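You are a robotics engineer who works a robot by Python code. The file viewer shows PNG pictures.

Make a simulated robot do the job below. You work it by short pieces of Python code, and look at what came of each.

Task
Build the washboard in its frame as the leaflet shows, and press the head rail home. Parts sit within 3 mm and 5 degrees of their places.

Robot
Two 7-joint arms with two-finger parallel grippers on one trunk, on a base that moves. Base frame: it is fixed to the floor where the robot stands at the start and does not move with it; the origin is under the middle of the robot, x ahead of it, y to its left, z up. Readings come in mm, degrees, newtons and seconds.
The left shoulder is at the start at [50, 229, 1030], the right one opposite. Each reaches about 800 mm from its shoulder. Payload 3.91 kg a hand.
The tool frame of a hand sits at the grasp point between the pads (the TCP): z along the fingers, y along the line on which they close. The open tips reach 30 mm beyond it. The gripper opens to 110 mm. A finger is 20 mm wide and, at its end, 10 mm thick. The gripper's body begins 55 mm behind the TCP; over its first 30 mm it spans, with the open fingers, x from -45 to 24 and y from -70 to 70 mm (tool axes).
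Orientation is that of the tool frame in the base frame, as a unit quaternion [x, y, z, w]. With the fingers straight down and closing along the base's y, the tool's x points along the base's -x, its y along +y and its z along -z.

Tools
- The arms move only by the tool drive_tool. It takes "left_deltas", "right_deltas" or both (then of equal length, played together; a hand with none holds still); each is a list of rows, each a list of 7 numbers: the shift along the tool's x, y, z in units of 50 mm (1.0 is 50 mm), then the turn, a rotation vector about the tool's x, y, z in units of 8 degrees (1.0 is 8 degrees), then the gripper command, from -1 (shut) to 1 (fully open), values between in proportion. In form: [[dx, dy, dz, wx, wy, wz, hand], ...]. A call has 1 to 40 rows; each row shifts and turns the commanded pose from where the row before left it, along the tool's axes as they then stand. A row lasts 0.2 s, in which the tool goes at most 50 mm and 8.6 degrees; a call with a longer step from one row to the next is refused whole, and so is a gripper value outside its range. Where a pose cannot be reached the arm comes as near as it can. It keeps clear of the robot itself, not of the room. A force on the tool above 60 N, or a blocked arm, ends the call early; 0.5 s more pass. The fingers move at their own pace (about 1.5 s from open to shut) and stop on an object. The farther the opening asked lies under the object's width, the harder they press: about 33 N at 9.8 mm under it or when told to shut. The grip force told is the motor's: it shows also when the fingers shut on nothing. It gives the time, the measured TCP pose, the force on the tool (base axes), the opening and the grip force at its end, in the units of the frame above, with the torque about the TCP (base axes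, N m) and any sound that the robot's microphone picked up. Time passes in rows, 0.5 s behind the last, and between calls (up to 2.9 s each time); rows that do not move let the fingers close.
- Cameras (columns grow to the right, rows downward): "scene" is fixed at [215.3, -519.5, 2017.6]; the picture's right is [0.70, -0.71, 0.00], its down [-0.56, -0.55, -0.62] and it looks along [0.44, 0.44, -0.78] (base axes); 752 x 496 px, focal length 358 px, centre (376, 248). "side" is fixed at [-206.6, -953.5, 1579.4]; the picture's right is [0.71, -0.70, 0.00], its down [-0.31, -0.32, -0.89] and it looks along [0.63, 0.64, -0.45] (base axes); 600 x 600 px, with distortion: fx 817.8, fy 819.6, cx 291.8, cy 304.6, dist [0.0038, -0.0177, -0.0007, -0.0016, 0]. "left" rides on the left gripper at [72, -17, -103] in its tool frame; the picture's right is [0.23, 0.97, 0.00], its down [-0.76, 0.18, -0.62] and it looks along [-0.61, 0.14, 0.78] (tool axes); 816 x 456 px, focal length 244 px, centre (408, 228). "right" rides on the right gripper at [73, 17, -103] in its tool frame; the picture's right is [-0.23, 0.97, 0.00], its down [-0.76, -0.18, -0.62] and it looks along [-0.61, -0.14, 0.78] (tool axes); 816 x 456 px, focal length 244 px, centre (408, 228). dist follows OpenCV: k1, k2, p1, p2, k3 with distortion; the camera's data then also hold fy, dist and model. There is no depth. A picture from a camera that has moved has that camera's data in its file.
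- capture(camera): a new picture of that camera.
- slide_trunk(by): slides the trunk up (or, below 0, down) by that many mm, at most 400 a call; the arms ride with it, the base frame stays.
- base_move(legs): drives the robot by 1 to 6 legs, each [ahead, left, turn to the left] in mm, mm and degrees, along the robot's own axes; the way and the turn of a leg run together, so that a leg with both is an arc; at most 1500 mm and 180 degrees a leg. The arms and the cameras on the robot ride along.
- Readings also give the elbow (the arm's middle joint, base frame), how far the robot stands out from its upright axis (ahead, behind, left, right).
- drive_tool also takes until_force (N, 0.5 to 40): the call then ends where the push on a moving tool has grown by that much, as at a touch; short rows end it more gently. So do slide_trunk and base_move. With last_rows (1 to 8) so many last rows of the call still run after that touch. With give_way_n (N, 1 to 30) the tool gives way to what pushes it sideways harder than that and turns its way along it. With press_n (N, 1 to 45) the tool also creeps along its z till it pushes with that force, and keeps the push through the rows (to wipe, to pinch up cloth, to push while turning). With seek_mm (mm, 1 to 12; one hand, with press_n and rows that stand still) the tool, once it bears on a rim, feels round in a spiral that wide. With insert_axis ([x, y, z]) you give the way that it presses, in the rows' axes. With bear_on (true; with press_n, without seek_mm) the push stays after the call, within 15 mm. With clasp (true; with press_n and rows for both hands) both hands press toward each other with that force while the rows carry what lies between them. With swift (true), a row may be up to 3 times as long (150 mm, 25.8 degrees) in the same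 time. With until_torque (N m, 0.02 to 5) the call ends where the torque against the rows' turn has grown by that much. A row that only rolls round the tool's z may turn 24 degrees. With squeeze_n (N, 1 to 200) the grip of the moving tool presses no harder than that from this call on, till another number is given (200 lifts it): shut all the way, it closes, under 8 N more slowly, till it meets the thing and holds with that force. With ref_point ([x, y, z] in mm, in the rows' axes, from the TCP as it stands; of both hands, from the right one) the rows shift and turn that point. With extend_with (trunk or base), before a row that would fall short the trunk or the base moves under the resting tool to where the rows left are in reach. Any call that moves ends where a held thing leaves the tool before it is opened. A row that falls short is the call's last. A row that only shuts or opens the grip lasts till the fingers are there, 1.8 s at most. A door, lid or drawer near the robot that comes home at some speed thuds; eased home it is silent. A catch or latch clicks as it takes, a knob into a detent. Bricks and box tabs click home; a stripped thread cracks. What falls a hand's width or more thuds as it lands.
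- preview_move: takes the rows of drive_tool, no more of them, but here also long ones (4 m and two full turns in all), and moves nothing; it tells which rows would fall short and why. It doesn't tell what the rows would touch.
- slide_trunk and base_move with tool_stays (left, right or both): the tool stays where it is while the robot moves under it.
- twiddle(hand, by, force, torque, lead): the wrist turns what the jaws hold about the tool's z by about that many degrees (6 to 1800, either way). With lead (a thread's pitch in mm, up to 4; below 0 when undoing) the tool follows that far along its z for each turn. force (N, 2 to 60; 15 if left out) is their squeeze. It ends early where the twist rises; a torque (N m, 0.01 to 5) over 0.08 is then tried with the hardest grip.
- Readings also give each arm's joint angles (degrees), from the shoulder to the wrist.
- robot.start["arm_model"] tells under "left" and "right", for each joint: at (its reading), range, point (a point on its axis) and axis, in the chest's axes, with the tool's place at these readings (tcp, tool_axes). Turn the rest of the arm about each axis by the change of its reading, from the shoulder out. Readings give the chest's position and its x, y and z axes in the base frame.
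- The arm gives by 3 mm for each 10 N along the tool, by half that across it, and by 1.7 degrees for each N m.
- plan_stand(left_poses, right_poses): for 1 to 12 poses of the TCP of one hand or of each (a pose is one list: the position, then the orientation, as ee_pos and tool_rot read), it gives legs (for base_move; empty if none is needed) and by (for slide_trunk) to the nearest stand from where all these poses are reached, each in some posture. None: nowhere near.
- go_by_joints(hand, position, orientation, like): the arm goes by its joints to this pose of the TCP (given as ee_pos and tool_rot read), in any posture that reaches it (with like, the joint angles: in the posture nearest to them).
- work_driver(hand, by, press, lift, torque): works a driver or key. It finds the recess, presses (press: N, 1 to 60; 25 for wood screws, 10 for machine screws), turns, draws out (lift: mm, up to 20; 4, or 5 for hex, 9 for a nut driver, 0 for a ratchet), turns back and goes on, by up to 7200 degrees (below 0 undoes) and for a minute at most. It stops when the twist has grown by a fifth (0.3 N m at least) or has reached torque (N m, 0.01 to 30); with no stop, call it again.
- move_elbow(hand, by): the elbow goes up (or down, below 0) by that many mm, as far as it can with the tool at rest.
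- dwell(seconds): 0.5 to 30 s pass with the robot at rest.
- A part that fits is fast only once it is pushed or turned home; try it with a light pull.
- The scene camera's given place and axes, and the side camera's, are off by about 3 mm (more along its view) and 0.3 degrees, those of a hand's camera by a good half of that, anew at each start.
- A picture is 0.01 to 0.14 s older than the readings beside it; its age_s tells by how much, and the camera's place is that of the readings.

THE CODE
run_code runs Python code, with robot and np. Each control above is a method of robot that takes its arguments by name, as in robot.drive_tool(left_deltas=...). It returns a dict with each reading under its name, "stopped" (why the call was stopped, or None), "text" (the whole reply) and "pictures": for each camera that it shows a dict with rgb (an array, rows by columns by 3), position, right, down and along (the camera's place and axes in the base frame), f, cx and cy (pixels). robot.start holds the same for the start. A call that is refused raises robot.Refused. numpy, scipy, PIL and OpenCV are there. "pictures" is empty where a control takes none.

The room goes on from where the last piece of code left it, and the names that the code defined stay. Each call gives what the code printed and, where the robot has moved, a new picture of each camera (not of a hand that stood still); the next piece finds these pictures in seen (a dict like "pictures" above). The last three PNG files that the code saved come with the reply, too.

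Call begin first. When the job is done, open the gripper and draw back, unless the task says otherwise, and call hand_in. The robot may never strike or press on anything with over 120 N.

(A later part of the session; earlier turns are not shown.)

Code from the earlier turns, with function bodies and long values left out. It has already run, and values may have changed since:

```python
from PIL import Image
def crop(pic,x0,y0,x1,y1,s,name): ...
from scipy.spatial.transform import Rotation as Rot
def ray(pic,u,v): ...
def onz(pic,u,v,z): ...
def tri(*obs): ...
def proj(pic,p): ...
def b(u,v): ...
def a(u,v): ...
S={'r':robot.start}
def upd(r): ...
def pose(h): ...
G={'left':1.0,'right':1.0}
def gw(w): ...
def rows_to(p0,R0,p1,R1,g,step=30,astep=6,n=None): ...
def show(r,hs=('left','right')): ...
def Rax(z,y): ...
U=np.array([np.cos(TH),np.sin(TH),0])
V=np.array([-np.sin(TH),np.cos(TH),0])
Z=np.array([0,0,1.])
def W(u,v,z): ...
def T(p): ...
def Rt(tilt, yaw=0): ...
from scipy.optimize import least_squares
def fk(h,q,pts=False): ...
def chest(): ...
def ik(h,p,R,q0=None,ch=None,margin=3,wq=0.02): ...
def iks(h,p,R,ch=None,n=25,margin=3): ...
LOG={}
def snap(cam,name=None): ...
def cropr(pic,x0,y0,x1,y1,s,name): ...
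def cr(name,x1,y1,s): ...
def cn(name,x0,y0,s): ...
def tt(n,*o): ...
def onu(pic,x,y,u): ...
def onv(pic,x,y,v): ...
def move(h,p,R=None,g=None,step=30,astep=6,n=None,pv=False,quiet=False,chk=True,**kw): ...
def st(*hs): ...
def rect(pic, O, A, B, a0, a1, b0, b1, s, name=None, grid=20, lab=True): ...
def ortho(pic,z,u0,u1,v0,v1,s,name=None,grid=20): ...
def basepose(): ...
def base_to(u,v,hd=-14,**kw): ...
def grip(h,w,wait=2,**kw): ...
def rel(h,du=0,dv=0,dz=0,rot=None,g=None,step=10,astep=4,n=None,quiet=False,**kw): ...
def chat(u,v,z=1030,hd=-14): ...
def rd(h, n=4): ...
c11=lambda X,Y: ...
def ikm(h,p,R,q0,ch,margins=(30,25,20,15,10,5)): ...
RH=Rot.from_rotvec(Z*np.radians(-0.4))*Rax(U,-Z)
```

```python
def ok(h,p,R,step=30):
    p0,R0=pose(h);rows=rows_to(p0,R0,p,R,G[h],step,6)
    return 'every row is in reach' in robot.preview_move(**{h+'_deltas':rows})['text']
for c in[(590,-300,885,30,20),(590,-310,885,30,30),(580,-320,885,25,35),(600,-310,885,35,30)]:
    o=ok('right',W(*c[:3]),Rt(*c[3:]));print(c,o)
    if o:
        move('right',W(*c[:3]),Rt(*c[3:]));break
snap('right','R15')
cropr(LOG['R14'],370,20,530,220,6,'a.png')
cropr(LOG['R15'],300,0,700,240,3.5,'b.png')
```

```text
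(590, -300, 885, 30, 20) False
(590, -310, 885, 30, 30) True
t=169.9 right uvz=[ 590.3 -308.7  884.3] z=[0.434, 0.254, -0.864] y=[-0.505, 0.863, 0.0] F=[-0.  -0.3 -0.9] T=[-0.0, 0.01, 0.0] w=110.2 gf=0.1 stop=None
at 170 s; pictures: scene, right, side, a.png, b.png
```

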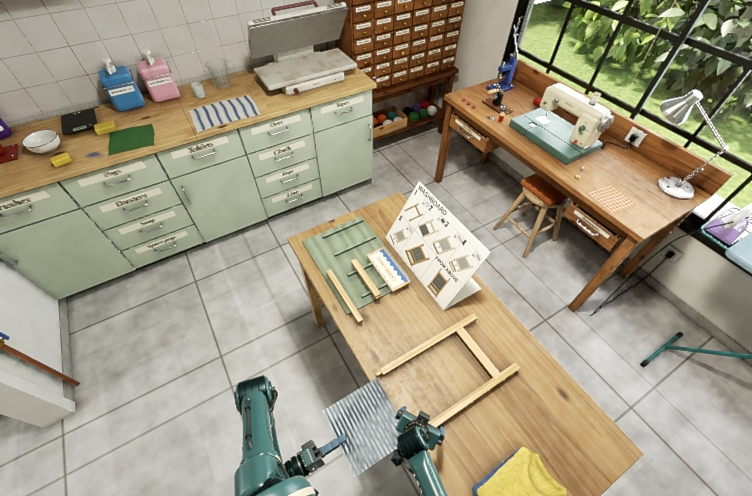

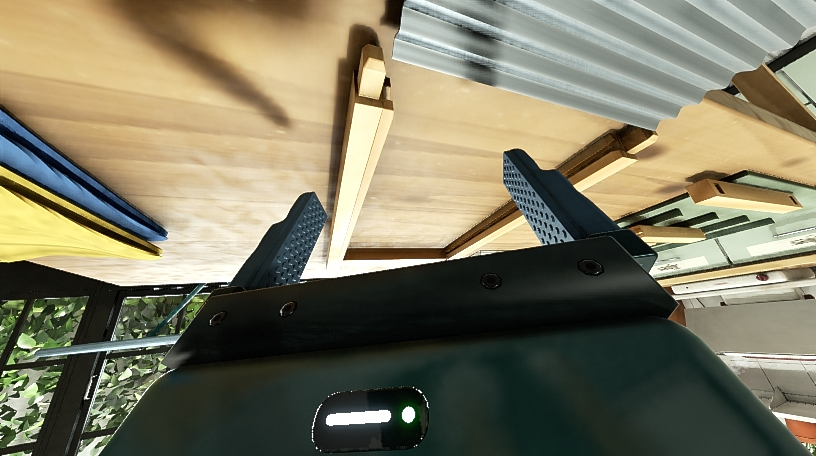

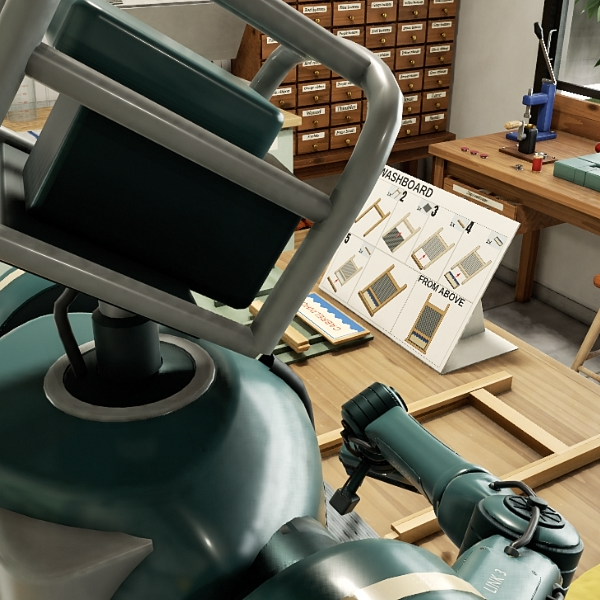

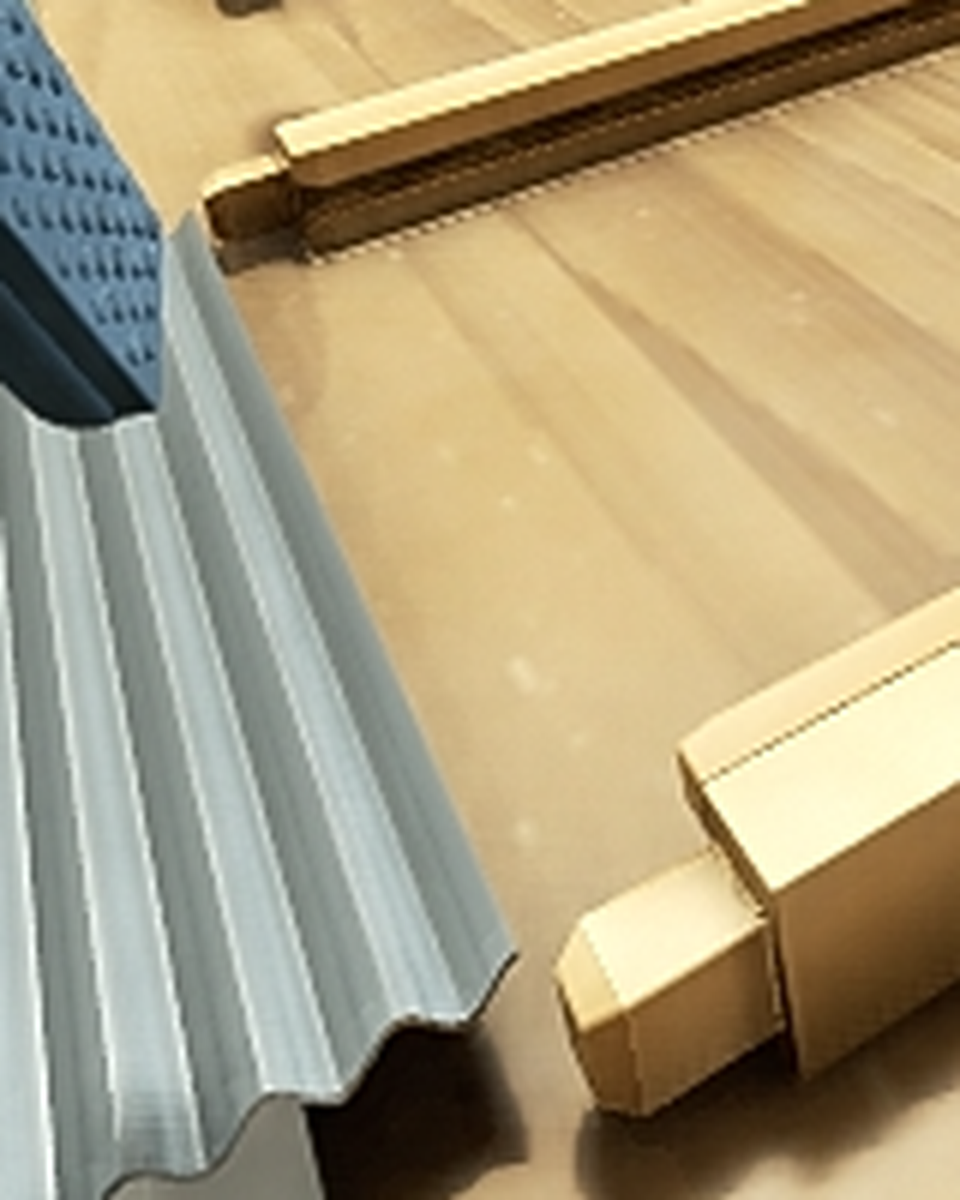

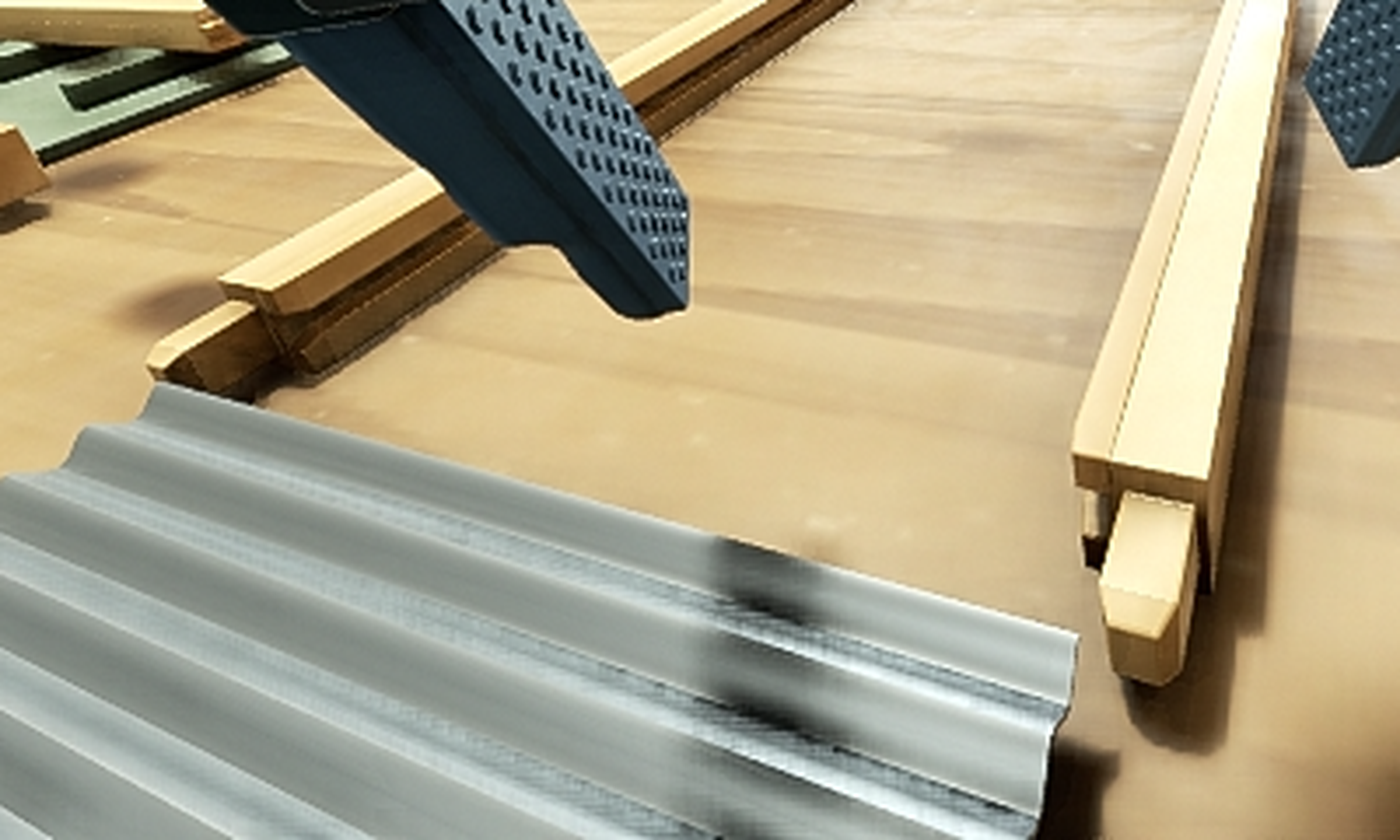

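```python
A=cr('R14',530,220,6);B=cr('R15',700,240,3.5)
tt('plate R',A(516,953),B(1078,634))
tt('plate L',A(193,208),B(158,383))
tt('R inner',A(678,750),B(1073,456))
tt('R seam',A(702,786),B(1110,463))
tt('R outer',A(773,895),B(1208,481))
tt('R outer bot',A(805,1080),B(1215,592))
tt('L outer',A(274,128),B(218,280))
tt('L inner',A(290,157),B(272,292))
tt('L inner bot',A(312,258),B(306,372))
```

```text
plate R [ 554.4 -320.8  816.5] [0.7, 0.7]
plate L [ 556.  -104.6  816.4] [0.7, 0.7]
R inner [ 577.4 -314.2  823.1] [0.7, 0.7]
R seam [ 577.3 -320.4  823.4] [0.8, 0.8]
R outer [ 577.2 -335.7  823.4] [0.7, 0.7]
R outer bot [ 577.3 -336.   798.6] [0.6, 0.6]
L outer [579.3 -90.1 824.4] [0.3, 0.3]
L inner [ 578.3 -113.2  825. ] [0.4, 0.4]
L inner bot [ 578.7 -107.8  797.6] [0.6, 0.6]
at 170 s; pictures: none, as the robot has not moved
```

```python
FR=dict(u=578.2,v=-214.0,yaw=-0.4)
def Fp(a,b,c):
    t=np.radians(FR['yaw']);return W(FR['u']+a*np.cos(t)-b*np.sin(t),FR['v']+a*np.sin(t)+b*np.cos(t),800+c)
def Fi(p):
    q=T(p);t=np.radians(FR['yaw']);du,dv=q[0]-FR['u'],q[1]-FR['v']
    return np.array([du*np.cos(t)+dv*np.sin(t),-du*np.sin(t)+dv*np.cos(t),q[2]-800])
def adj(pic,x):
    R=Rot.from_rotvec(np.radians(x[3:6]));d=dict(pic)
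    d['position']=np.array(pic['position'])+x[:3]
    for k in('right','down','along'):d[k]=R.apply(pic[k])
    return d
def refine(obs,sp=1.5,sr=0.3,spx=0.4):
    pic=obs[0][0][0]
    def f(x):
        d=adj(pic,x);return np.r_[np.concatenate([(proj(d,p)[0]-[o[1],o[2]])/spx for o,p in obs]),x[:3]/sp,x[3:]/sr]
    s=least_squares(f,np.zeros(6),loss='soft_l1');print('corr',np.round(s.x,2).tolist(),'res px',np.round(f(s.x)[:-6]*spx,1).tolist())
    return adj(pic,s.x)
HO,HS,HI=122.2,107.3,101.1
LOG['R14c']=refine([(A(678,750),Fp(0,-HI,26)),(A(702,786),Fp(0,-HS,26)),(A(773,895),Fp(0,-HO,26)),(A(805,1080),Fp(0,-HO,0)),(A(274,128),Fp(0,HO,26)),(A(290,157),Fp(0,HI,26))])
LOG['R15c']=refine([(B(1073,456),Fp(0,-HI,26)),(B(1110,463),Fp(0,-HS,26)),(B(1208,481),Fp(0,-HO,26)),(B(1215,592),Fp(0,-HO,0)),(B(218,280),Fp(0,HO,26)),(B(272,292),Fp(0,HI,26)),(B(306,372),Fp(0,HI,0))])
A=cr('R14c',530,220,6);B=cr('R15c',700,240,3.5)
oR=[A(516,953),B(1078,634)];oL=[A(193,208),B(158,383)]
for n_,o in(('R',oR),('L',oL)):
    p,e=tri(*o);print(n_,Fi(p),e)
def solve2(oR,oL,width,sw=0.5):
    def f(x):
        r=[(proj(o[0],Fp(*x[:3]))[0]-o[1:])/.4 for o in oR]+[(proj(o[0],Fp(*x[3:]))[0]-o[1:])/.4 for o in oL]
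        return np.r_[np.concatenate(r),(np.linalg.norm(x[:3]-x[3:])-width)/sw]
    s=least_squares(f,[-20,-width/2,15,-20,width/2,15]);print('R',s.x[:3],'L',s.x[3:],np.round(f(s.x)*.4,1));return s.x
solve2(oR,oL,208.5)
print(Fi(pose('left')[0]))
```

```text
corr [0.14, 0.01, 1.18, -0.03, 0.13, -0.06] res px [-0.0, 0.3, -0.3, -0.2, 0.0, 0.4, 0.2, -0.7, 0.2, -0.1, -0.2, 0.0]
corr [1.4, -0.39, 1.94, -0.19, 0.02, 0.22] res px [-0.2, 0.6, -0.4, 0.4, 0.1, -0.1, 0.7, -1.8, 0.1, -0.1, 0.3, 0.3, -2.9, -0.8]
R [ -22.8 -107.7   19.2] [0.0, 0.0]
L [-22.7 108.   17.9] [0.5, 0.5]
R [ -22.7 -107.6   19.1] L [-24.5 101.2  20.8] [-0.1  0.1  0.1 -0.1  1.1 -0.6 -0.4  0.4  0.3]
[-224.7   -2.    16.9]
at 170 s; pictures: none, as the robot has not moved
```

```python
rel('left',dv=2.8,dz=-3.5,n=2)
rel('left',du=18.5,step=2,until_force=2.5)
snap('right','R16')
cropr(LOG['R16'],340,30,440,130,9,'a.png')
cropr(LOG['R16'],580,100,680,180,10,'b.png')
```

```text
t=170.7 left uvz=[ 353.2 -213.   813.3] z=[1.0, -0.008, 0.001] y=[0.001, 0.006, -1.0] F=[-0.5 -0.4 -1.9] T=[0.01, 0.29, -0.01] w=5.4 gf=32.9 stop=None
t=173.4 left uvz=[ 371.8 -212.3  812. ] z=[1.0, -0.008, -0.001] y=[-0.0, 0.004, -1.0] F=[ 0.3 -0.2 -3.4] T=[0.04, 0.25, -0.02] w=5.4 gf=33.2 stop=None
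at 173 s; pictures: scene, left, side, a.png, b.png
```

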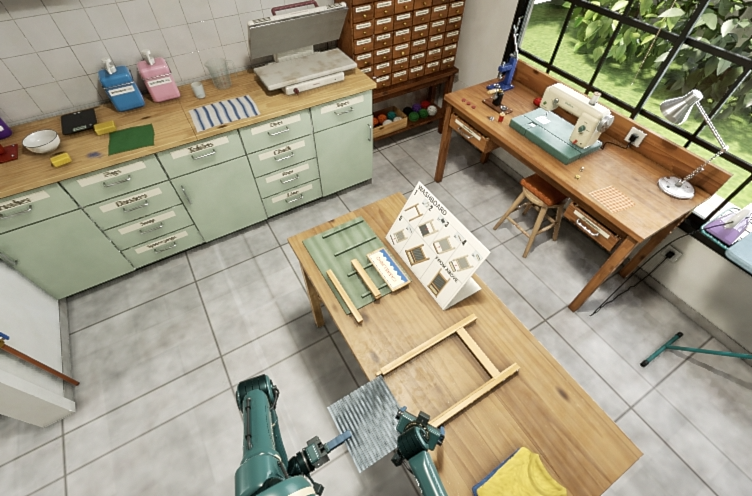

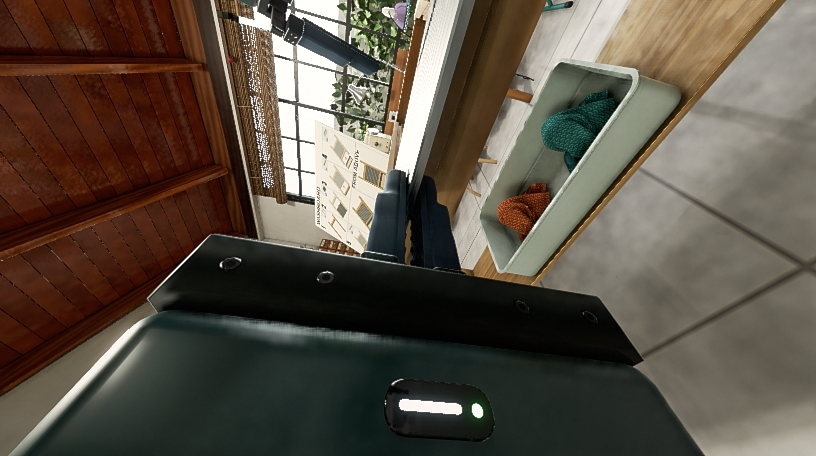

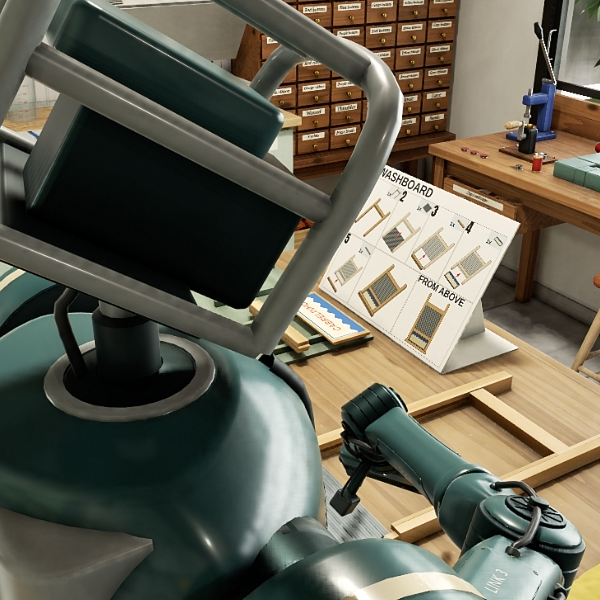

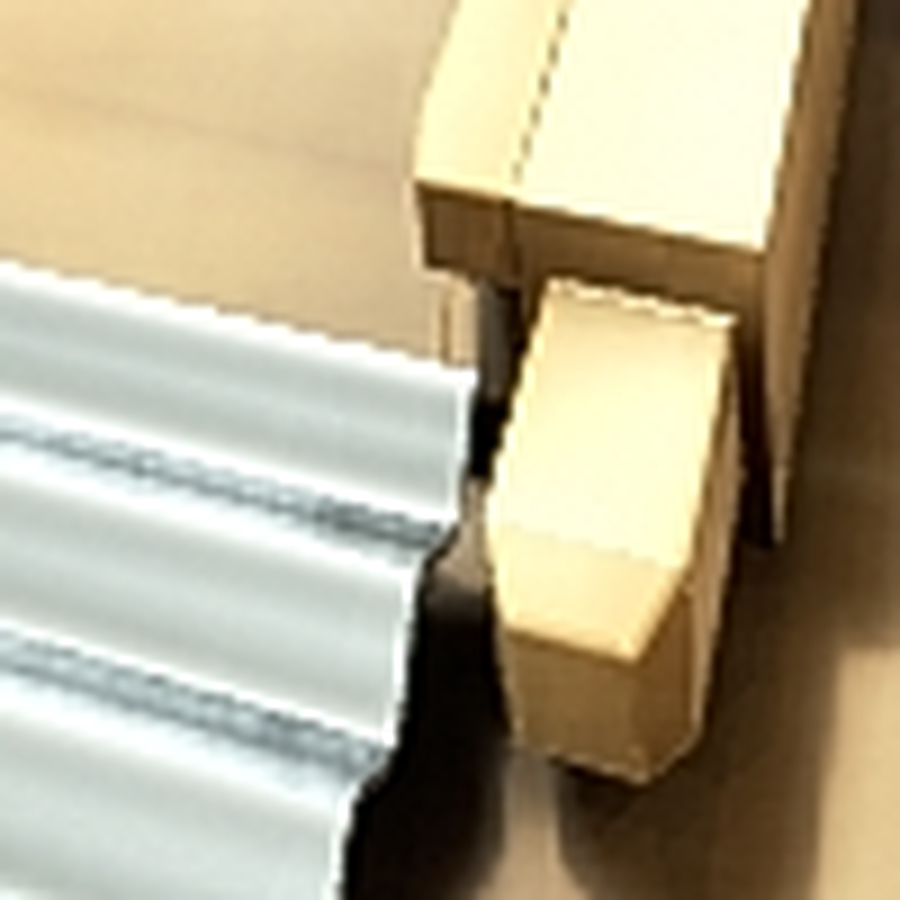

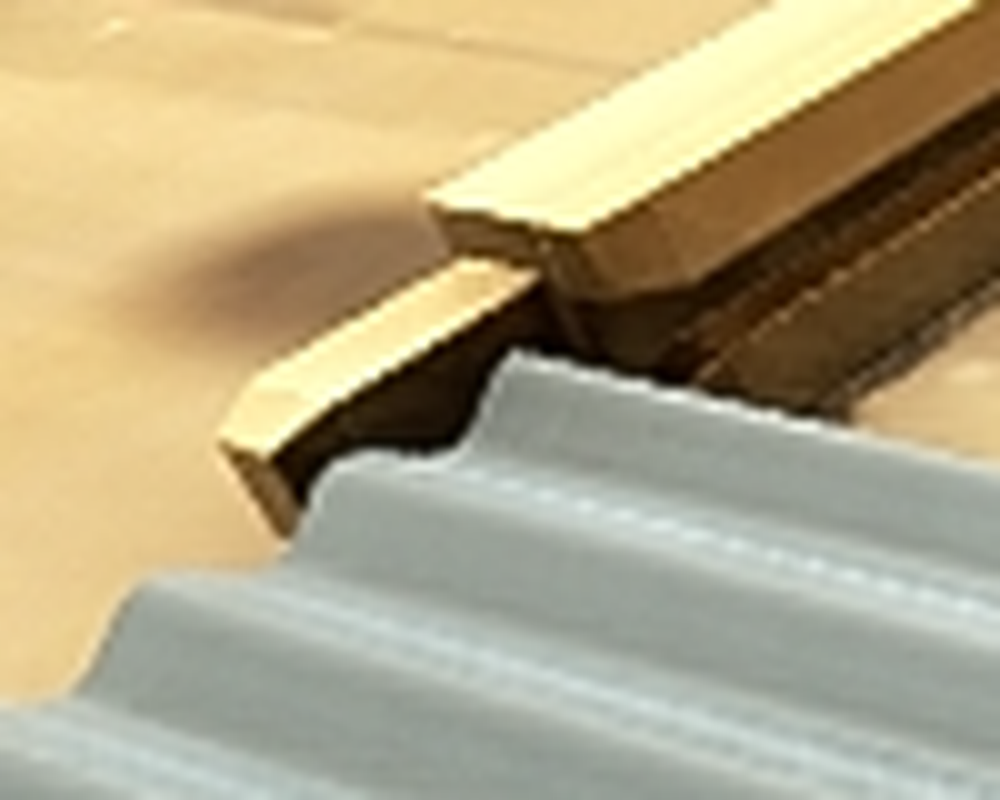

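```python
def onF(pic,x,y,axis,val):
    o,d=ray(pic,x,y);a0=Fi(o);a1=Fi(o+d);return a0+(a1-a0)*(val-a0[axis])/(a1-a0)[axis]
pc=LOG['R15c']
print('R',onF(pc,440-476/9,130-372/9,0,-4.2),onF(pc,440-476/9,130-372/9,2,15.6))
print('L',onF(pc,680-515/10,180-350/10,0,-4.2),onF(pc,680-515/10,180-350/10,1,104.5))
print('ref',onF(pc,680-428/10,180-203/10,0,0),onF(pc,680-580/10,180-235/10,0,0),onF(pc,440-513/9,130-200/9,0,0))
```

```text
R [  -4.2 -104.9   15.4] [  -4.4 -105.    15.6]
L [ -4.2 109.2  15.5] [ -5.9 104.5  17.8]
ref [  0.  121.4  25.9] [  0.  100.5  25.7] [   0.  -107.    25.7]
at 173 s; pictures: none, as the robot has not moved
```

```python
rel('left',du=16,dv=-0.1,step=1,until_force=2.5)
snap('right','R17')
def pair(k1,k2,box,s,name):
    x0,y0,x1,y1=box
    ims=[np.rot90(LOG[k]['rgb'][y0:y1,x0:x1],2) for k in(k1,k2)]
    im=np.concatenate(ims,1);Image.fromarray(im).resize((int(im.shape[1]*s),int(im.shape[0]*s)),Image.LANCZOS).save(name)
pair('R16','R17',(340,30,440,130),7,'a.png')
pair('R16','R17',(580,100,680,180),7,'b.png')
```

```text
t=177.2 left uvz=[ 383.3 -213.5  813.2] z=[1.0, -0.008, 0.001] y=[0.001, 0.006, -1.0] F=[ 0.2 -0.1 -2.6] T=[0.02, 0.24, 0.0] w=5.4 gf=33.0 stop=None
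at 177 s; pictures: scene, left, side, a.png, b.png
```

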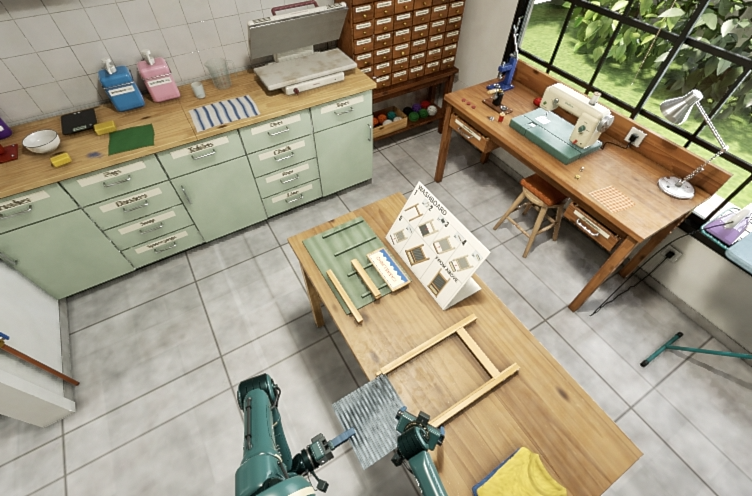

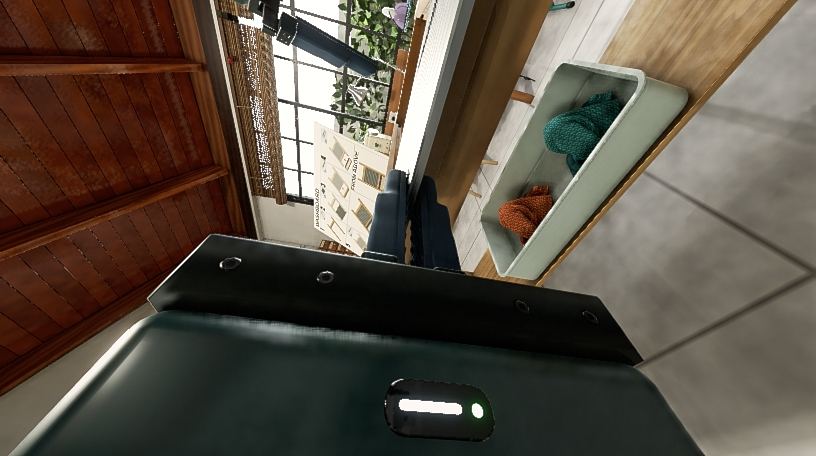

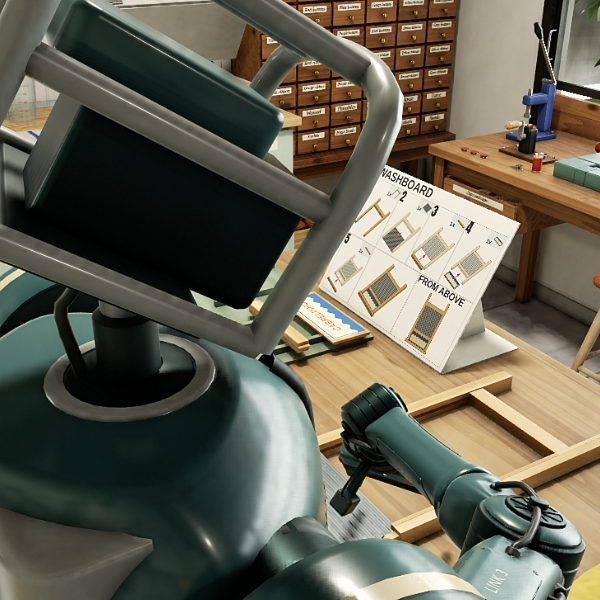

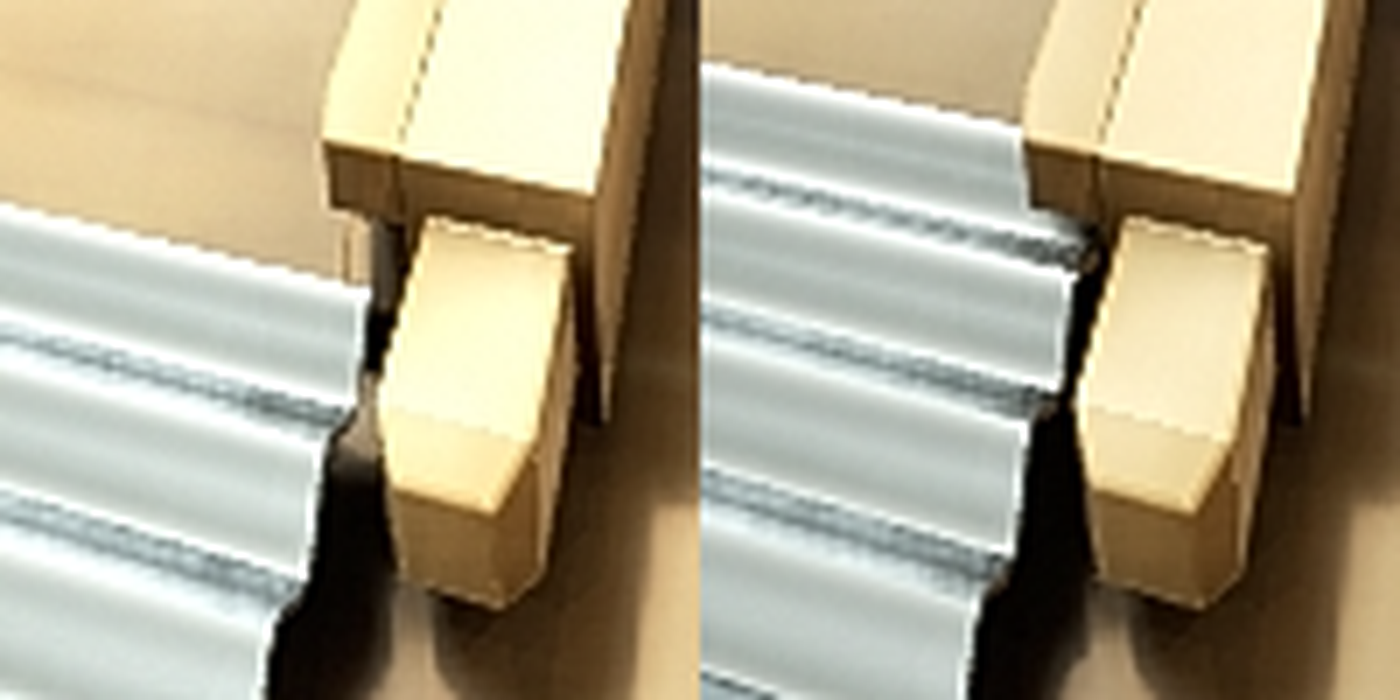

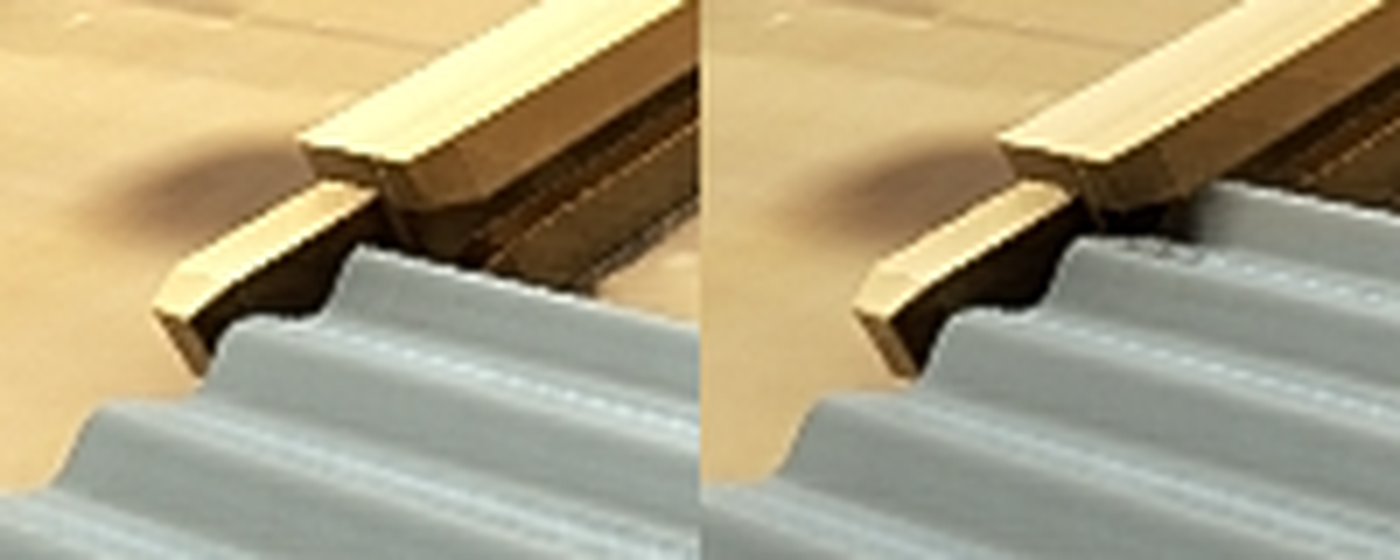

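```python
rd('left',2)
rel('left',du=55,dv=-0.4,step=3,until_force=3)
rd('left',2)
snap('right','R18')
pair('R17','R18',(300,0,700,260),1.8,'a.png')
print(S['r']['left_joint angles'])
```

```text
left mean [ 383.4 -213.4  813.4] sd [0. 0. 0.] z [1.0, -0.008, 0.001] y [0.001, 0.006, -1.0] F [-0.1  0.1 -2.2] T [-0.048, 0.235, -0.01]
t=182.4 left uvz=[ 441.3 -213.1  813.3] z=[1.0, -0.008, -0.001] y=[-0.0, 0.004, -1.0] F=[-0.1  0.4 -2.6] T=[0.01, 0.27, 0.01] w=5.4 gf=33.1 stop=None
left mean [ 441.1 -213.2  813.4] sd [0.1 0.  0. ] z [1.0, -0.008, -0.001] y [-0.0, 0.004, -1.0] F [-0.2 -0.1 -2.1] T [0.005, 0.29, 0.0]
[24.6, 62.8, -109.8, 98.5, -79.5, -89.0, -124.1]
at 183 s; pictures: scene, left, side, a.png
```

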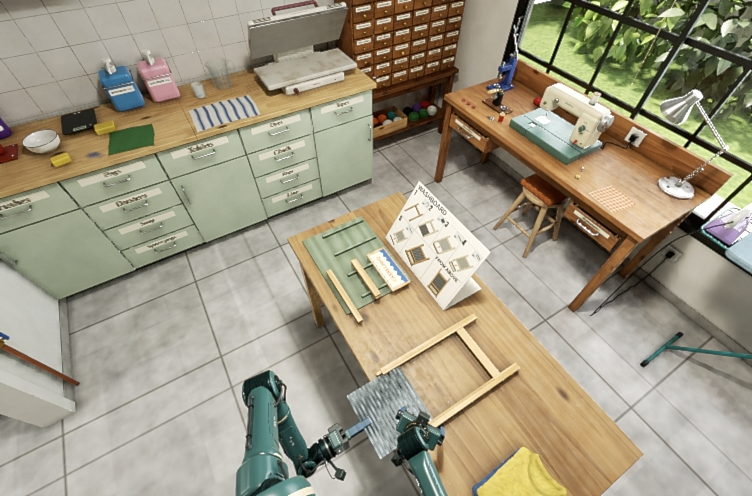

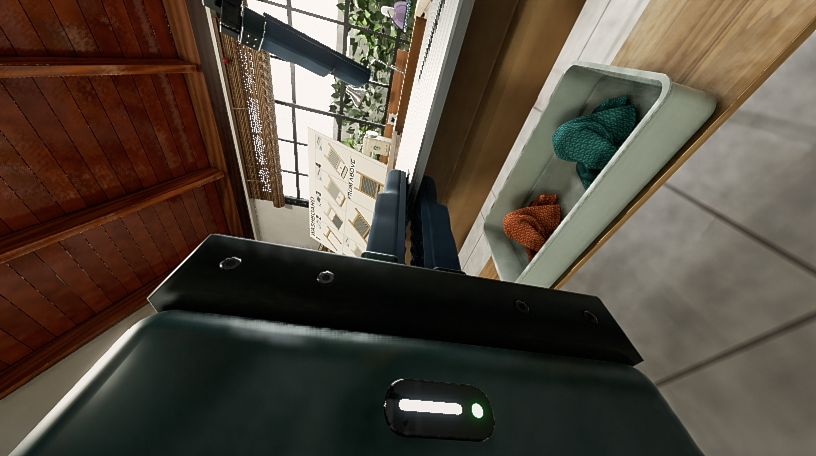

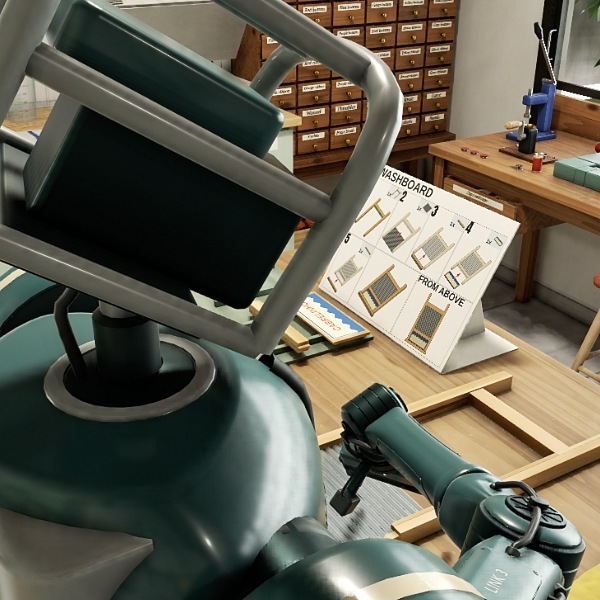

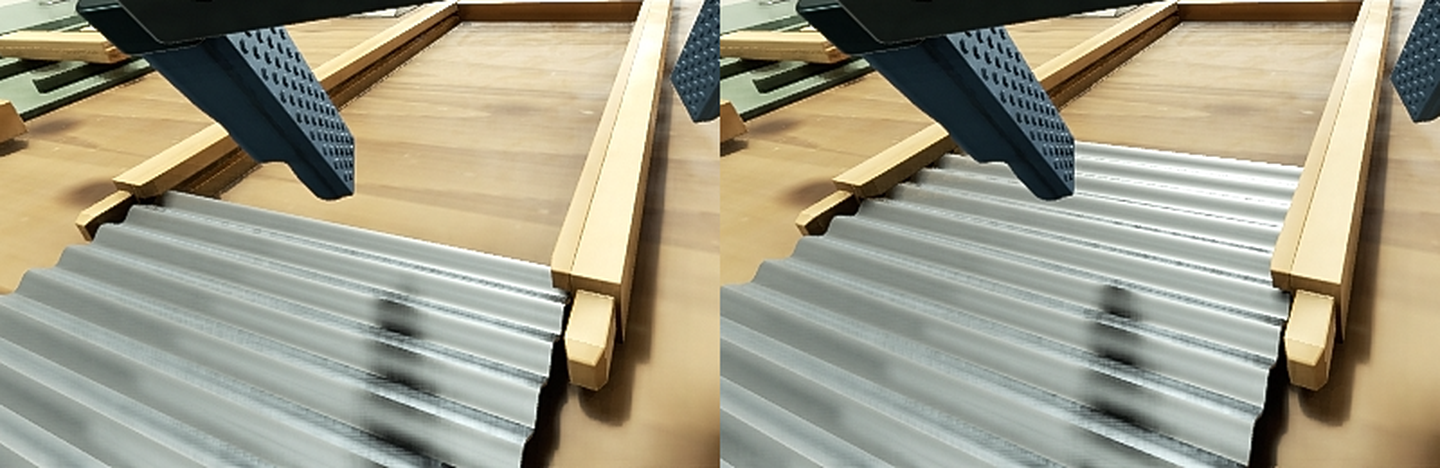

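```python
ortho(LOG['R9'],798.5,510,600,-340,-90,5,'b.png',grid=10)
rel('left',du=54,dv=-0.4,step=3,until_force=3)
rd('left',2)
snap('right','R19')
pair('R18','R19',(300,0,700,260),1.8,'a.png')
```

```text
t=187.7 left uvz=[ 493.2 -215.2  814.4] z=[1.0, -0.006, -0.001] y=[-0.001, 0.006, -1.0] F=[-0.4  0.9 -3.3] T=[-0.05, 0.31, 0.02] w=5.4 gf=32.5 stop=None
left mean [ 492.9 -214.9  814.3] sd [0.1 0.1 0.1] z [1.0, -0.008, -0.001] y [-0.0, 0.004, -1.0] F [ 0.7 -0.2 -2.8] T [-0.03, 0.286, -0.015]
at 189 s; pictures: scene, left, side, b.png, a.png
```

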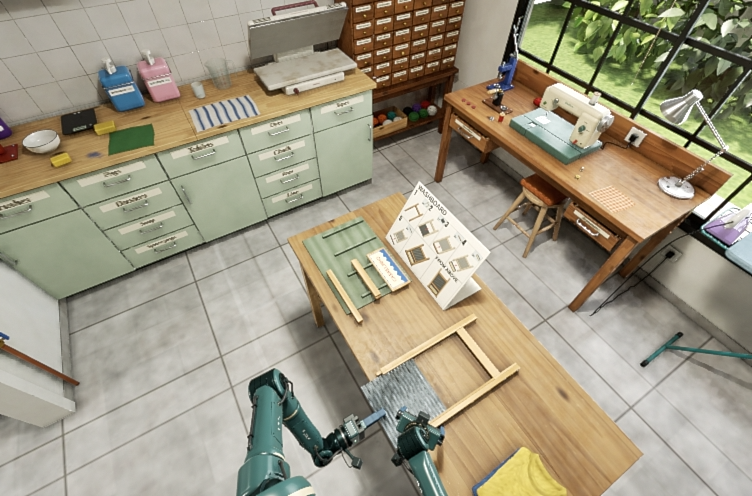

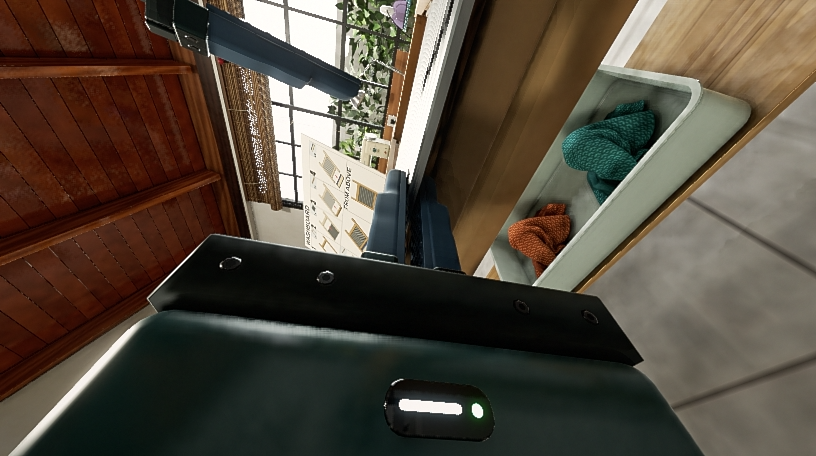

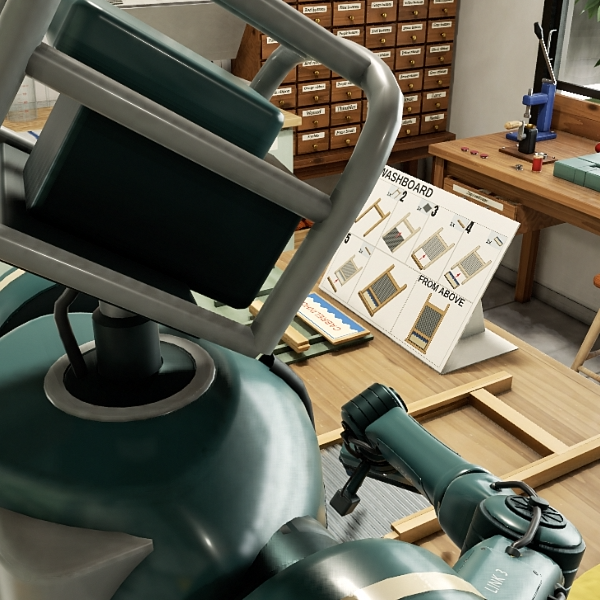

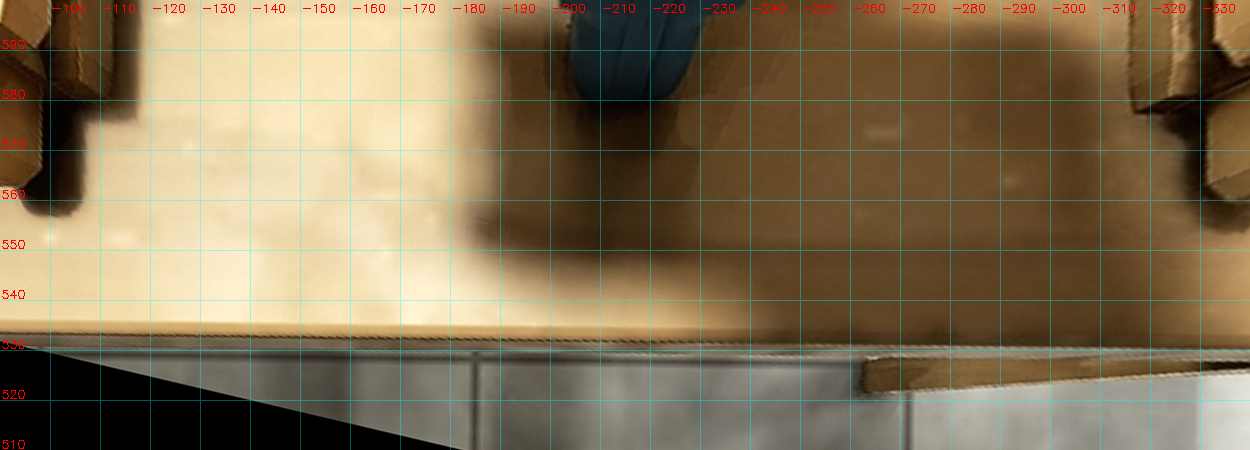

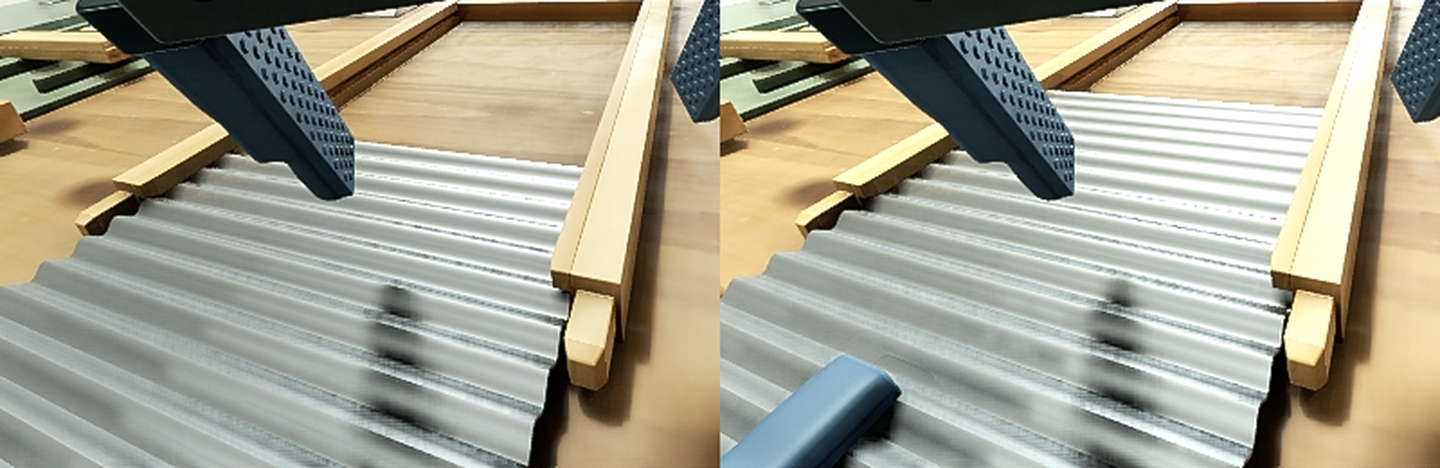

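```python
rel('left',du=3,step=3,until_force=3)
grip('left',22)
rel('left',du=-42,step=6)
snap('right','R20')
grip('left',0)
move('left',W(455,-214,819),Rot.from_rotvec(V*np.radians(4))*RH,step=5)
snap('right','R21')
pair('R20','R21',(300,0,816,260),1.4,'a.png')
```

```text
t=189.3 left uvz=[ 496.2 -213.1  813.7] z=[1.0, -0.006, -0.001] y=[-0.001, 0.006, -1.0] F=[-1.   0.  -2.9] T=[-0.01, 0.31, -0.05] w=5.4 gf=33.2 stop=None
t=190.3 left uvz=[ 496.3 -213.1  813.7] z=[1.0, -0.007, -0.001] y=[-0.001, 0.003, -1.0] F=[-0.3  0.1 -0.3] T=[-0.01, -0.0, 0.0] w=21.6 gf=0.0 stop=None
t=192.3 left uvz=[ 454.9 -213.   813. ] z=[1.0, -0.008, -0.001] y=[-0.0, 0.004, -1.0] F=[-1.5 -0.8  0.4] T=[0.04, -0.03, 0.0] w=21.6 gf=0.1 stop=None
t=193.4 left uvz=[ 455.  -212.9  812.9] z=[1.0, -0.008, -0.001] y=[-0.0, 0.004, -1.0] F=[-0.2 -0.9  0.4] T=[-0.0, 0.01, -0.02] w=0.0 gf=26.1 stop=None
t=194.3 left uvz=[ 453.3 -214.9  820.7] z=[0.998, -0.007, -0.067] y=[-0.067, -0.001, -0.998] F=[-0.1  0.3 -0.7] T=[0.02, 0.03, 0.04] w=0.0 gf=25.3 stop=None
at 194 s; pictures: scene, left, side, a.png
```

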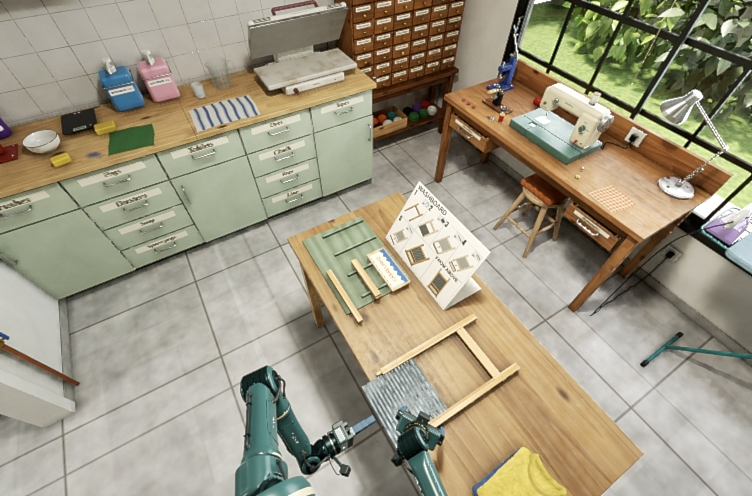

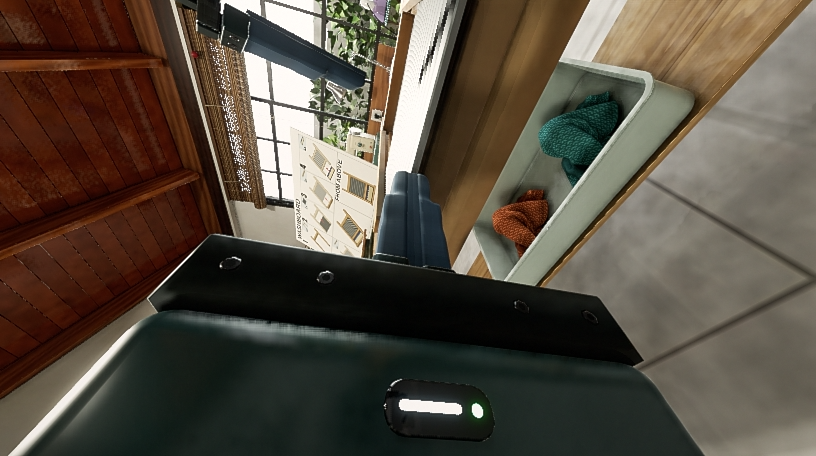

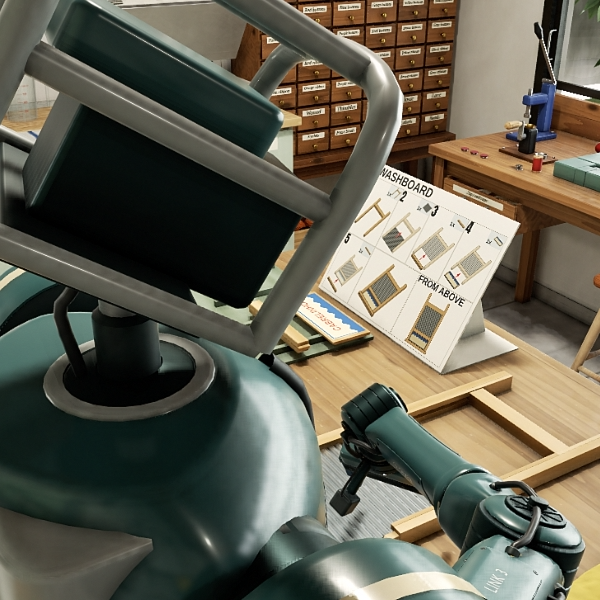

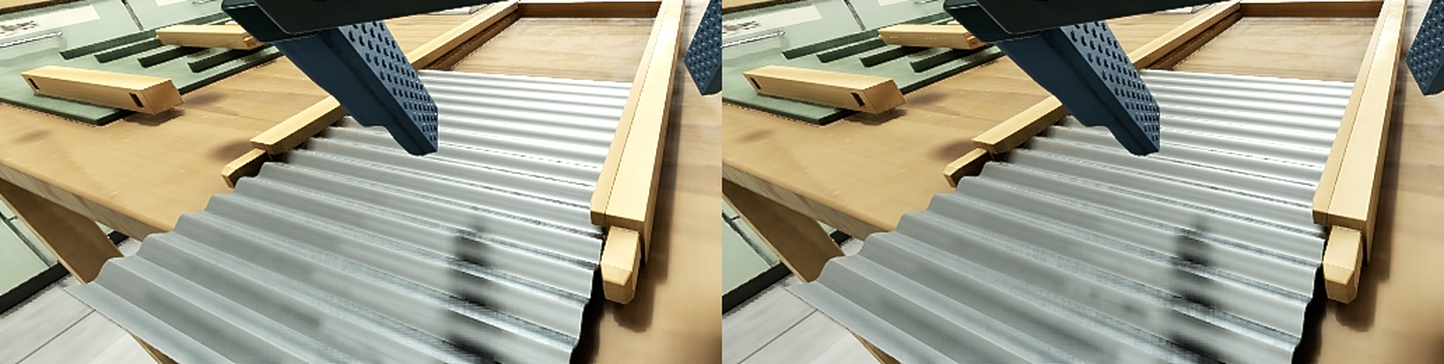

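```python
rel('left',du=92,dv=-0.6,dz=-0.7,step=4,until_force=4)
snap('right','R22')
pair('R21','R22',(300,0,816,260),1.4,'a.png')
```

```text
t=199.6 left uvz=[ 545.2 -215.4  818.4] z=[0.998, -0.008, -0.065] y=[-0.065, -0.003, -0.998] F=[-0.6  0.   0.9] T=[-0.0, -0.04, -0.01] w=0.0 gf=25.7 stop=None
at 200 s; pictures: scene, left, side, a.png
```

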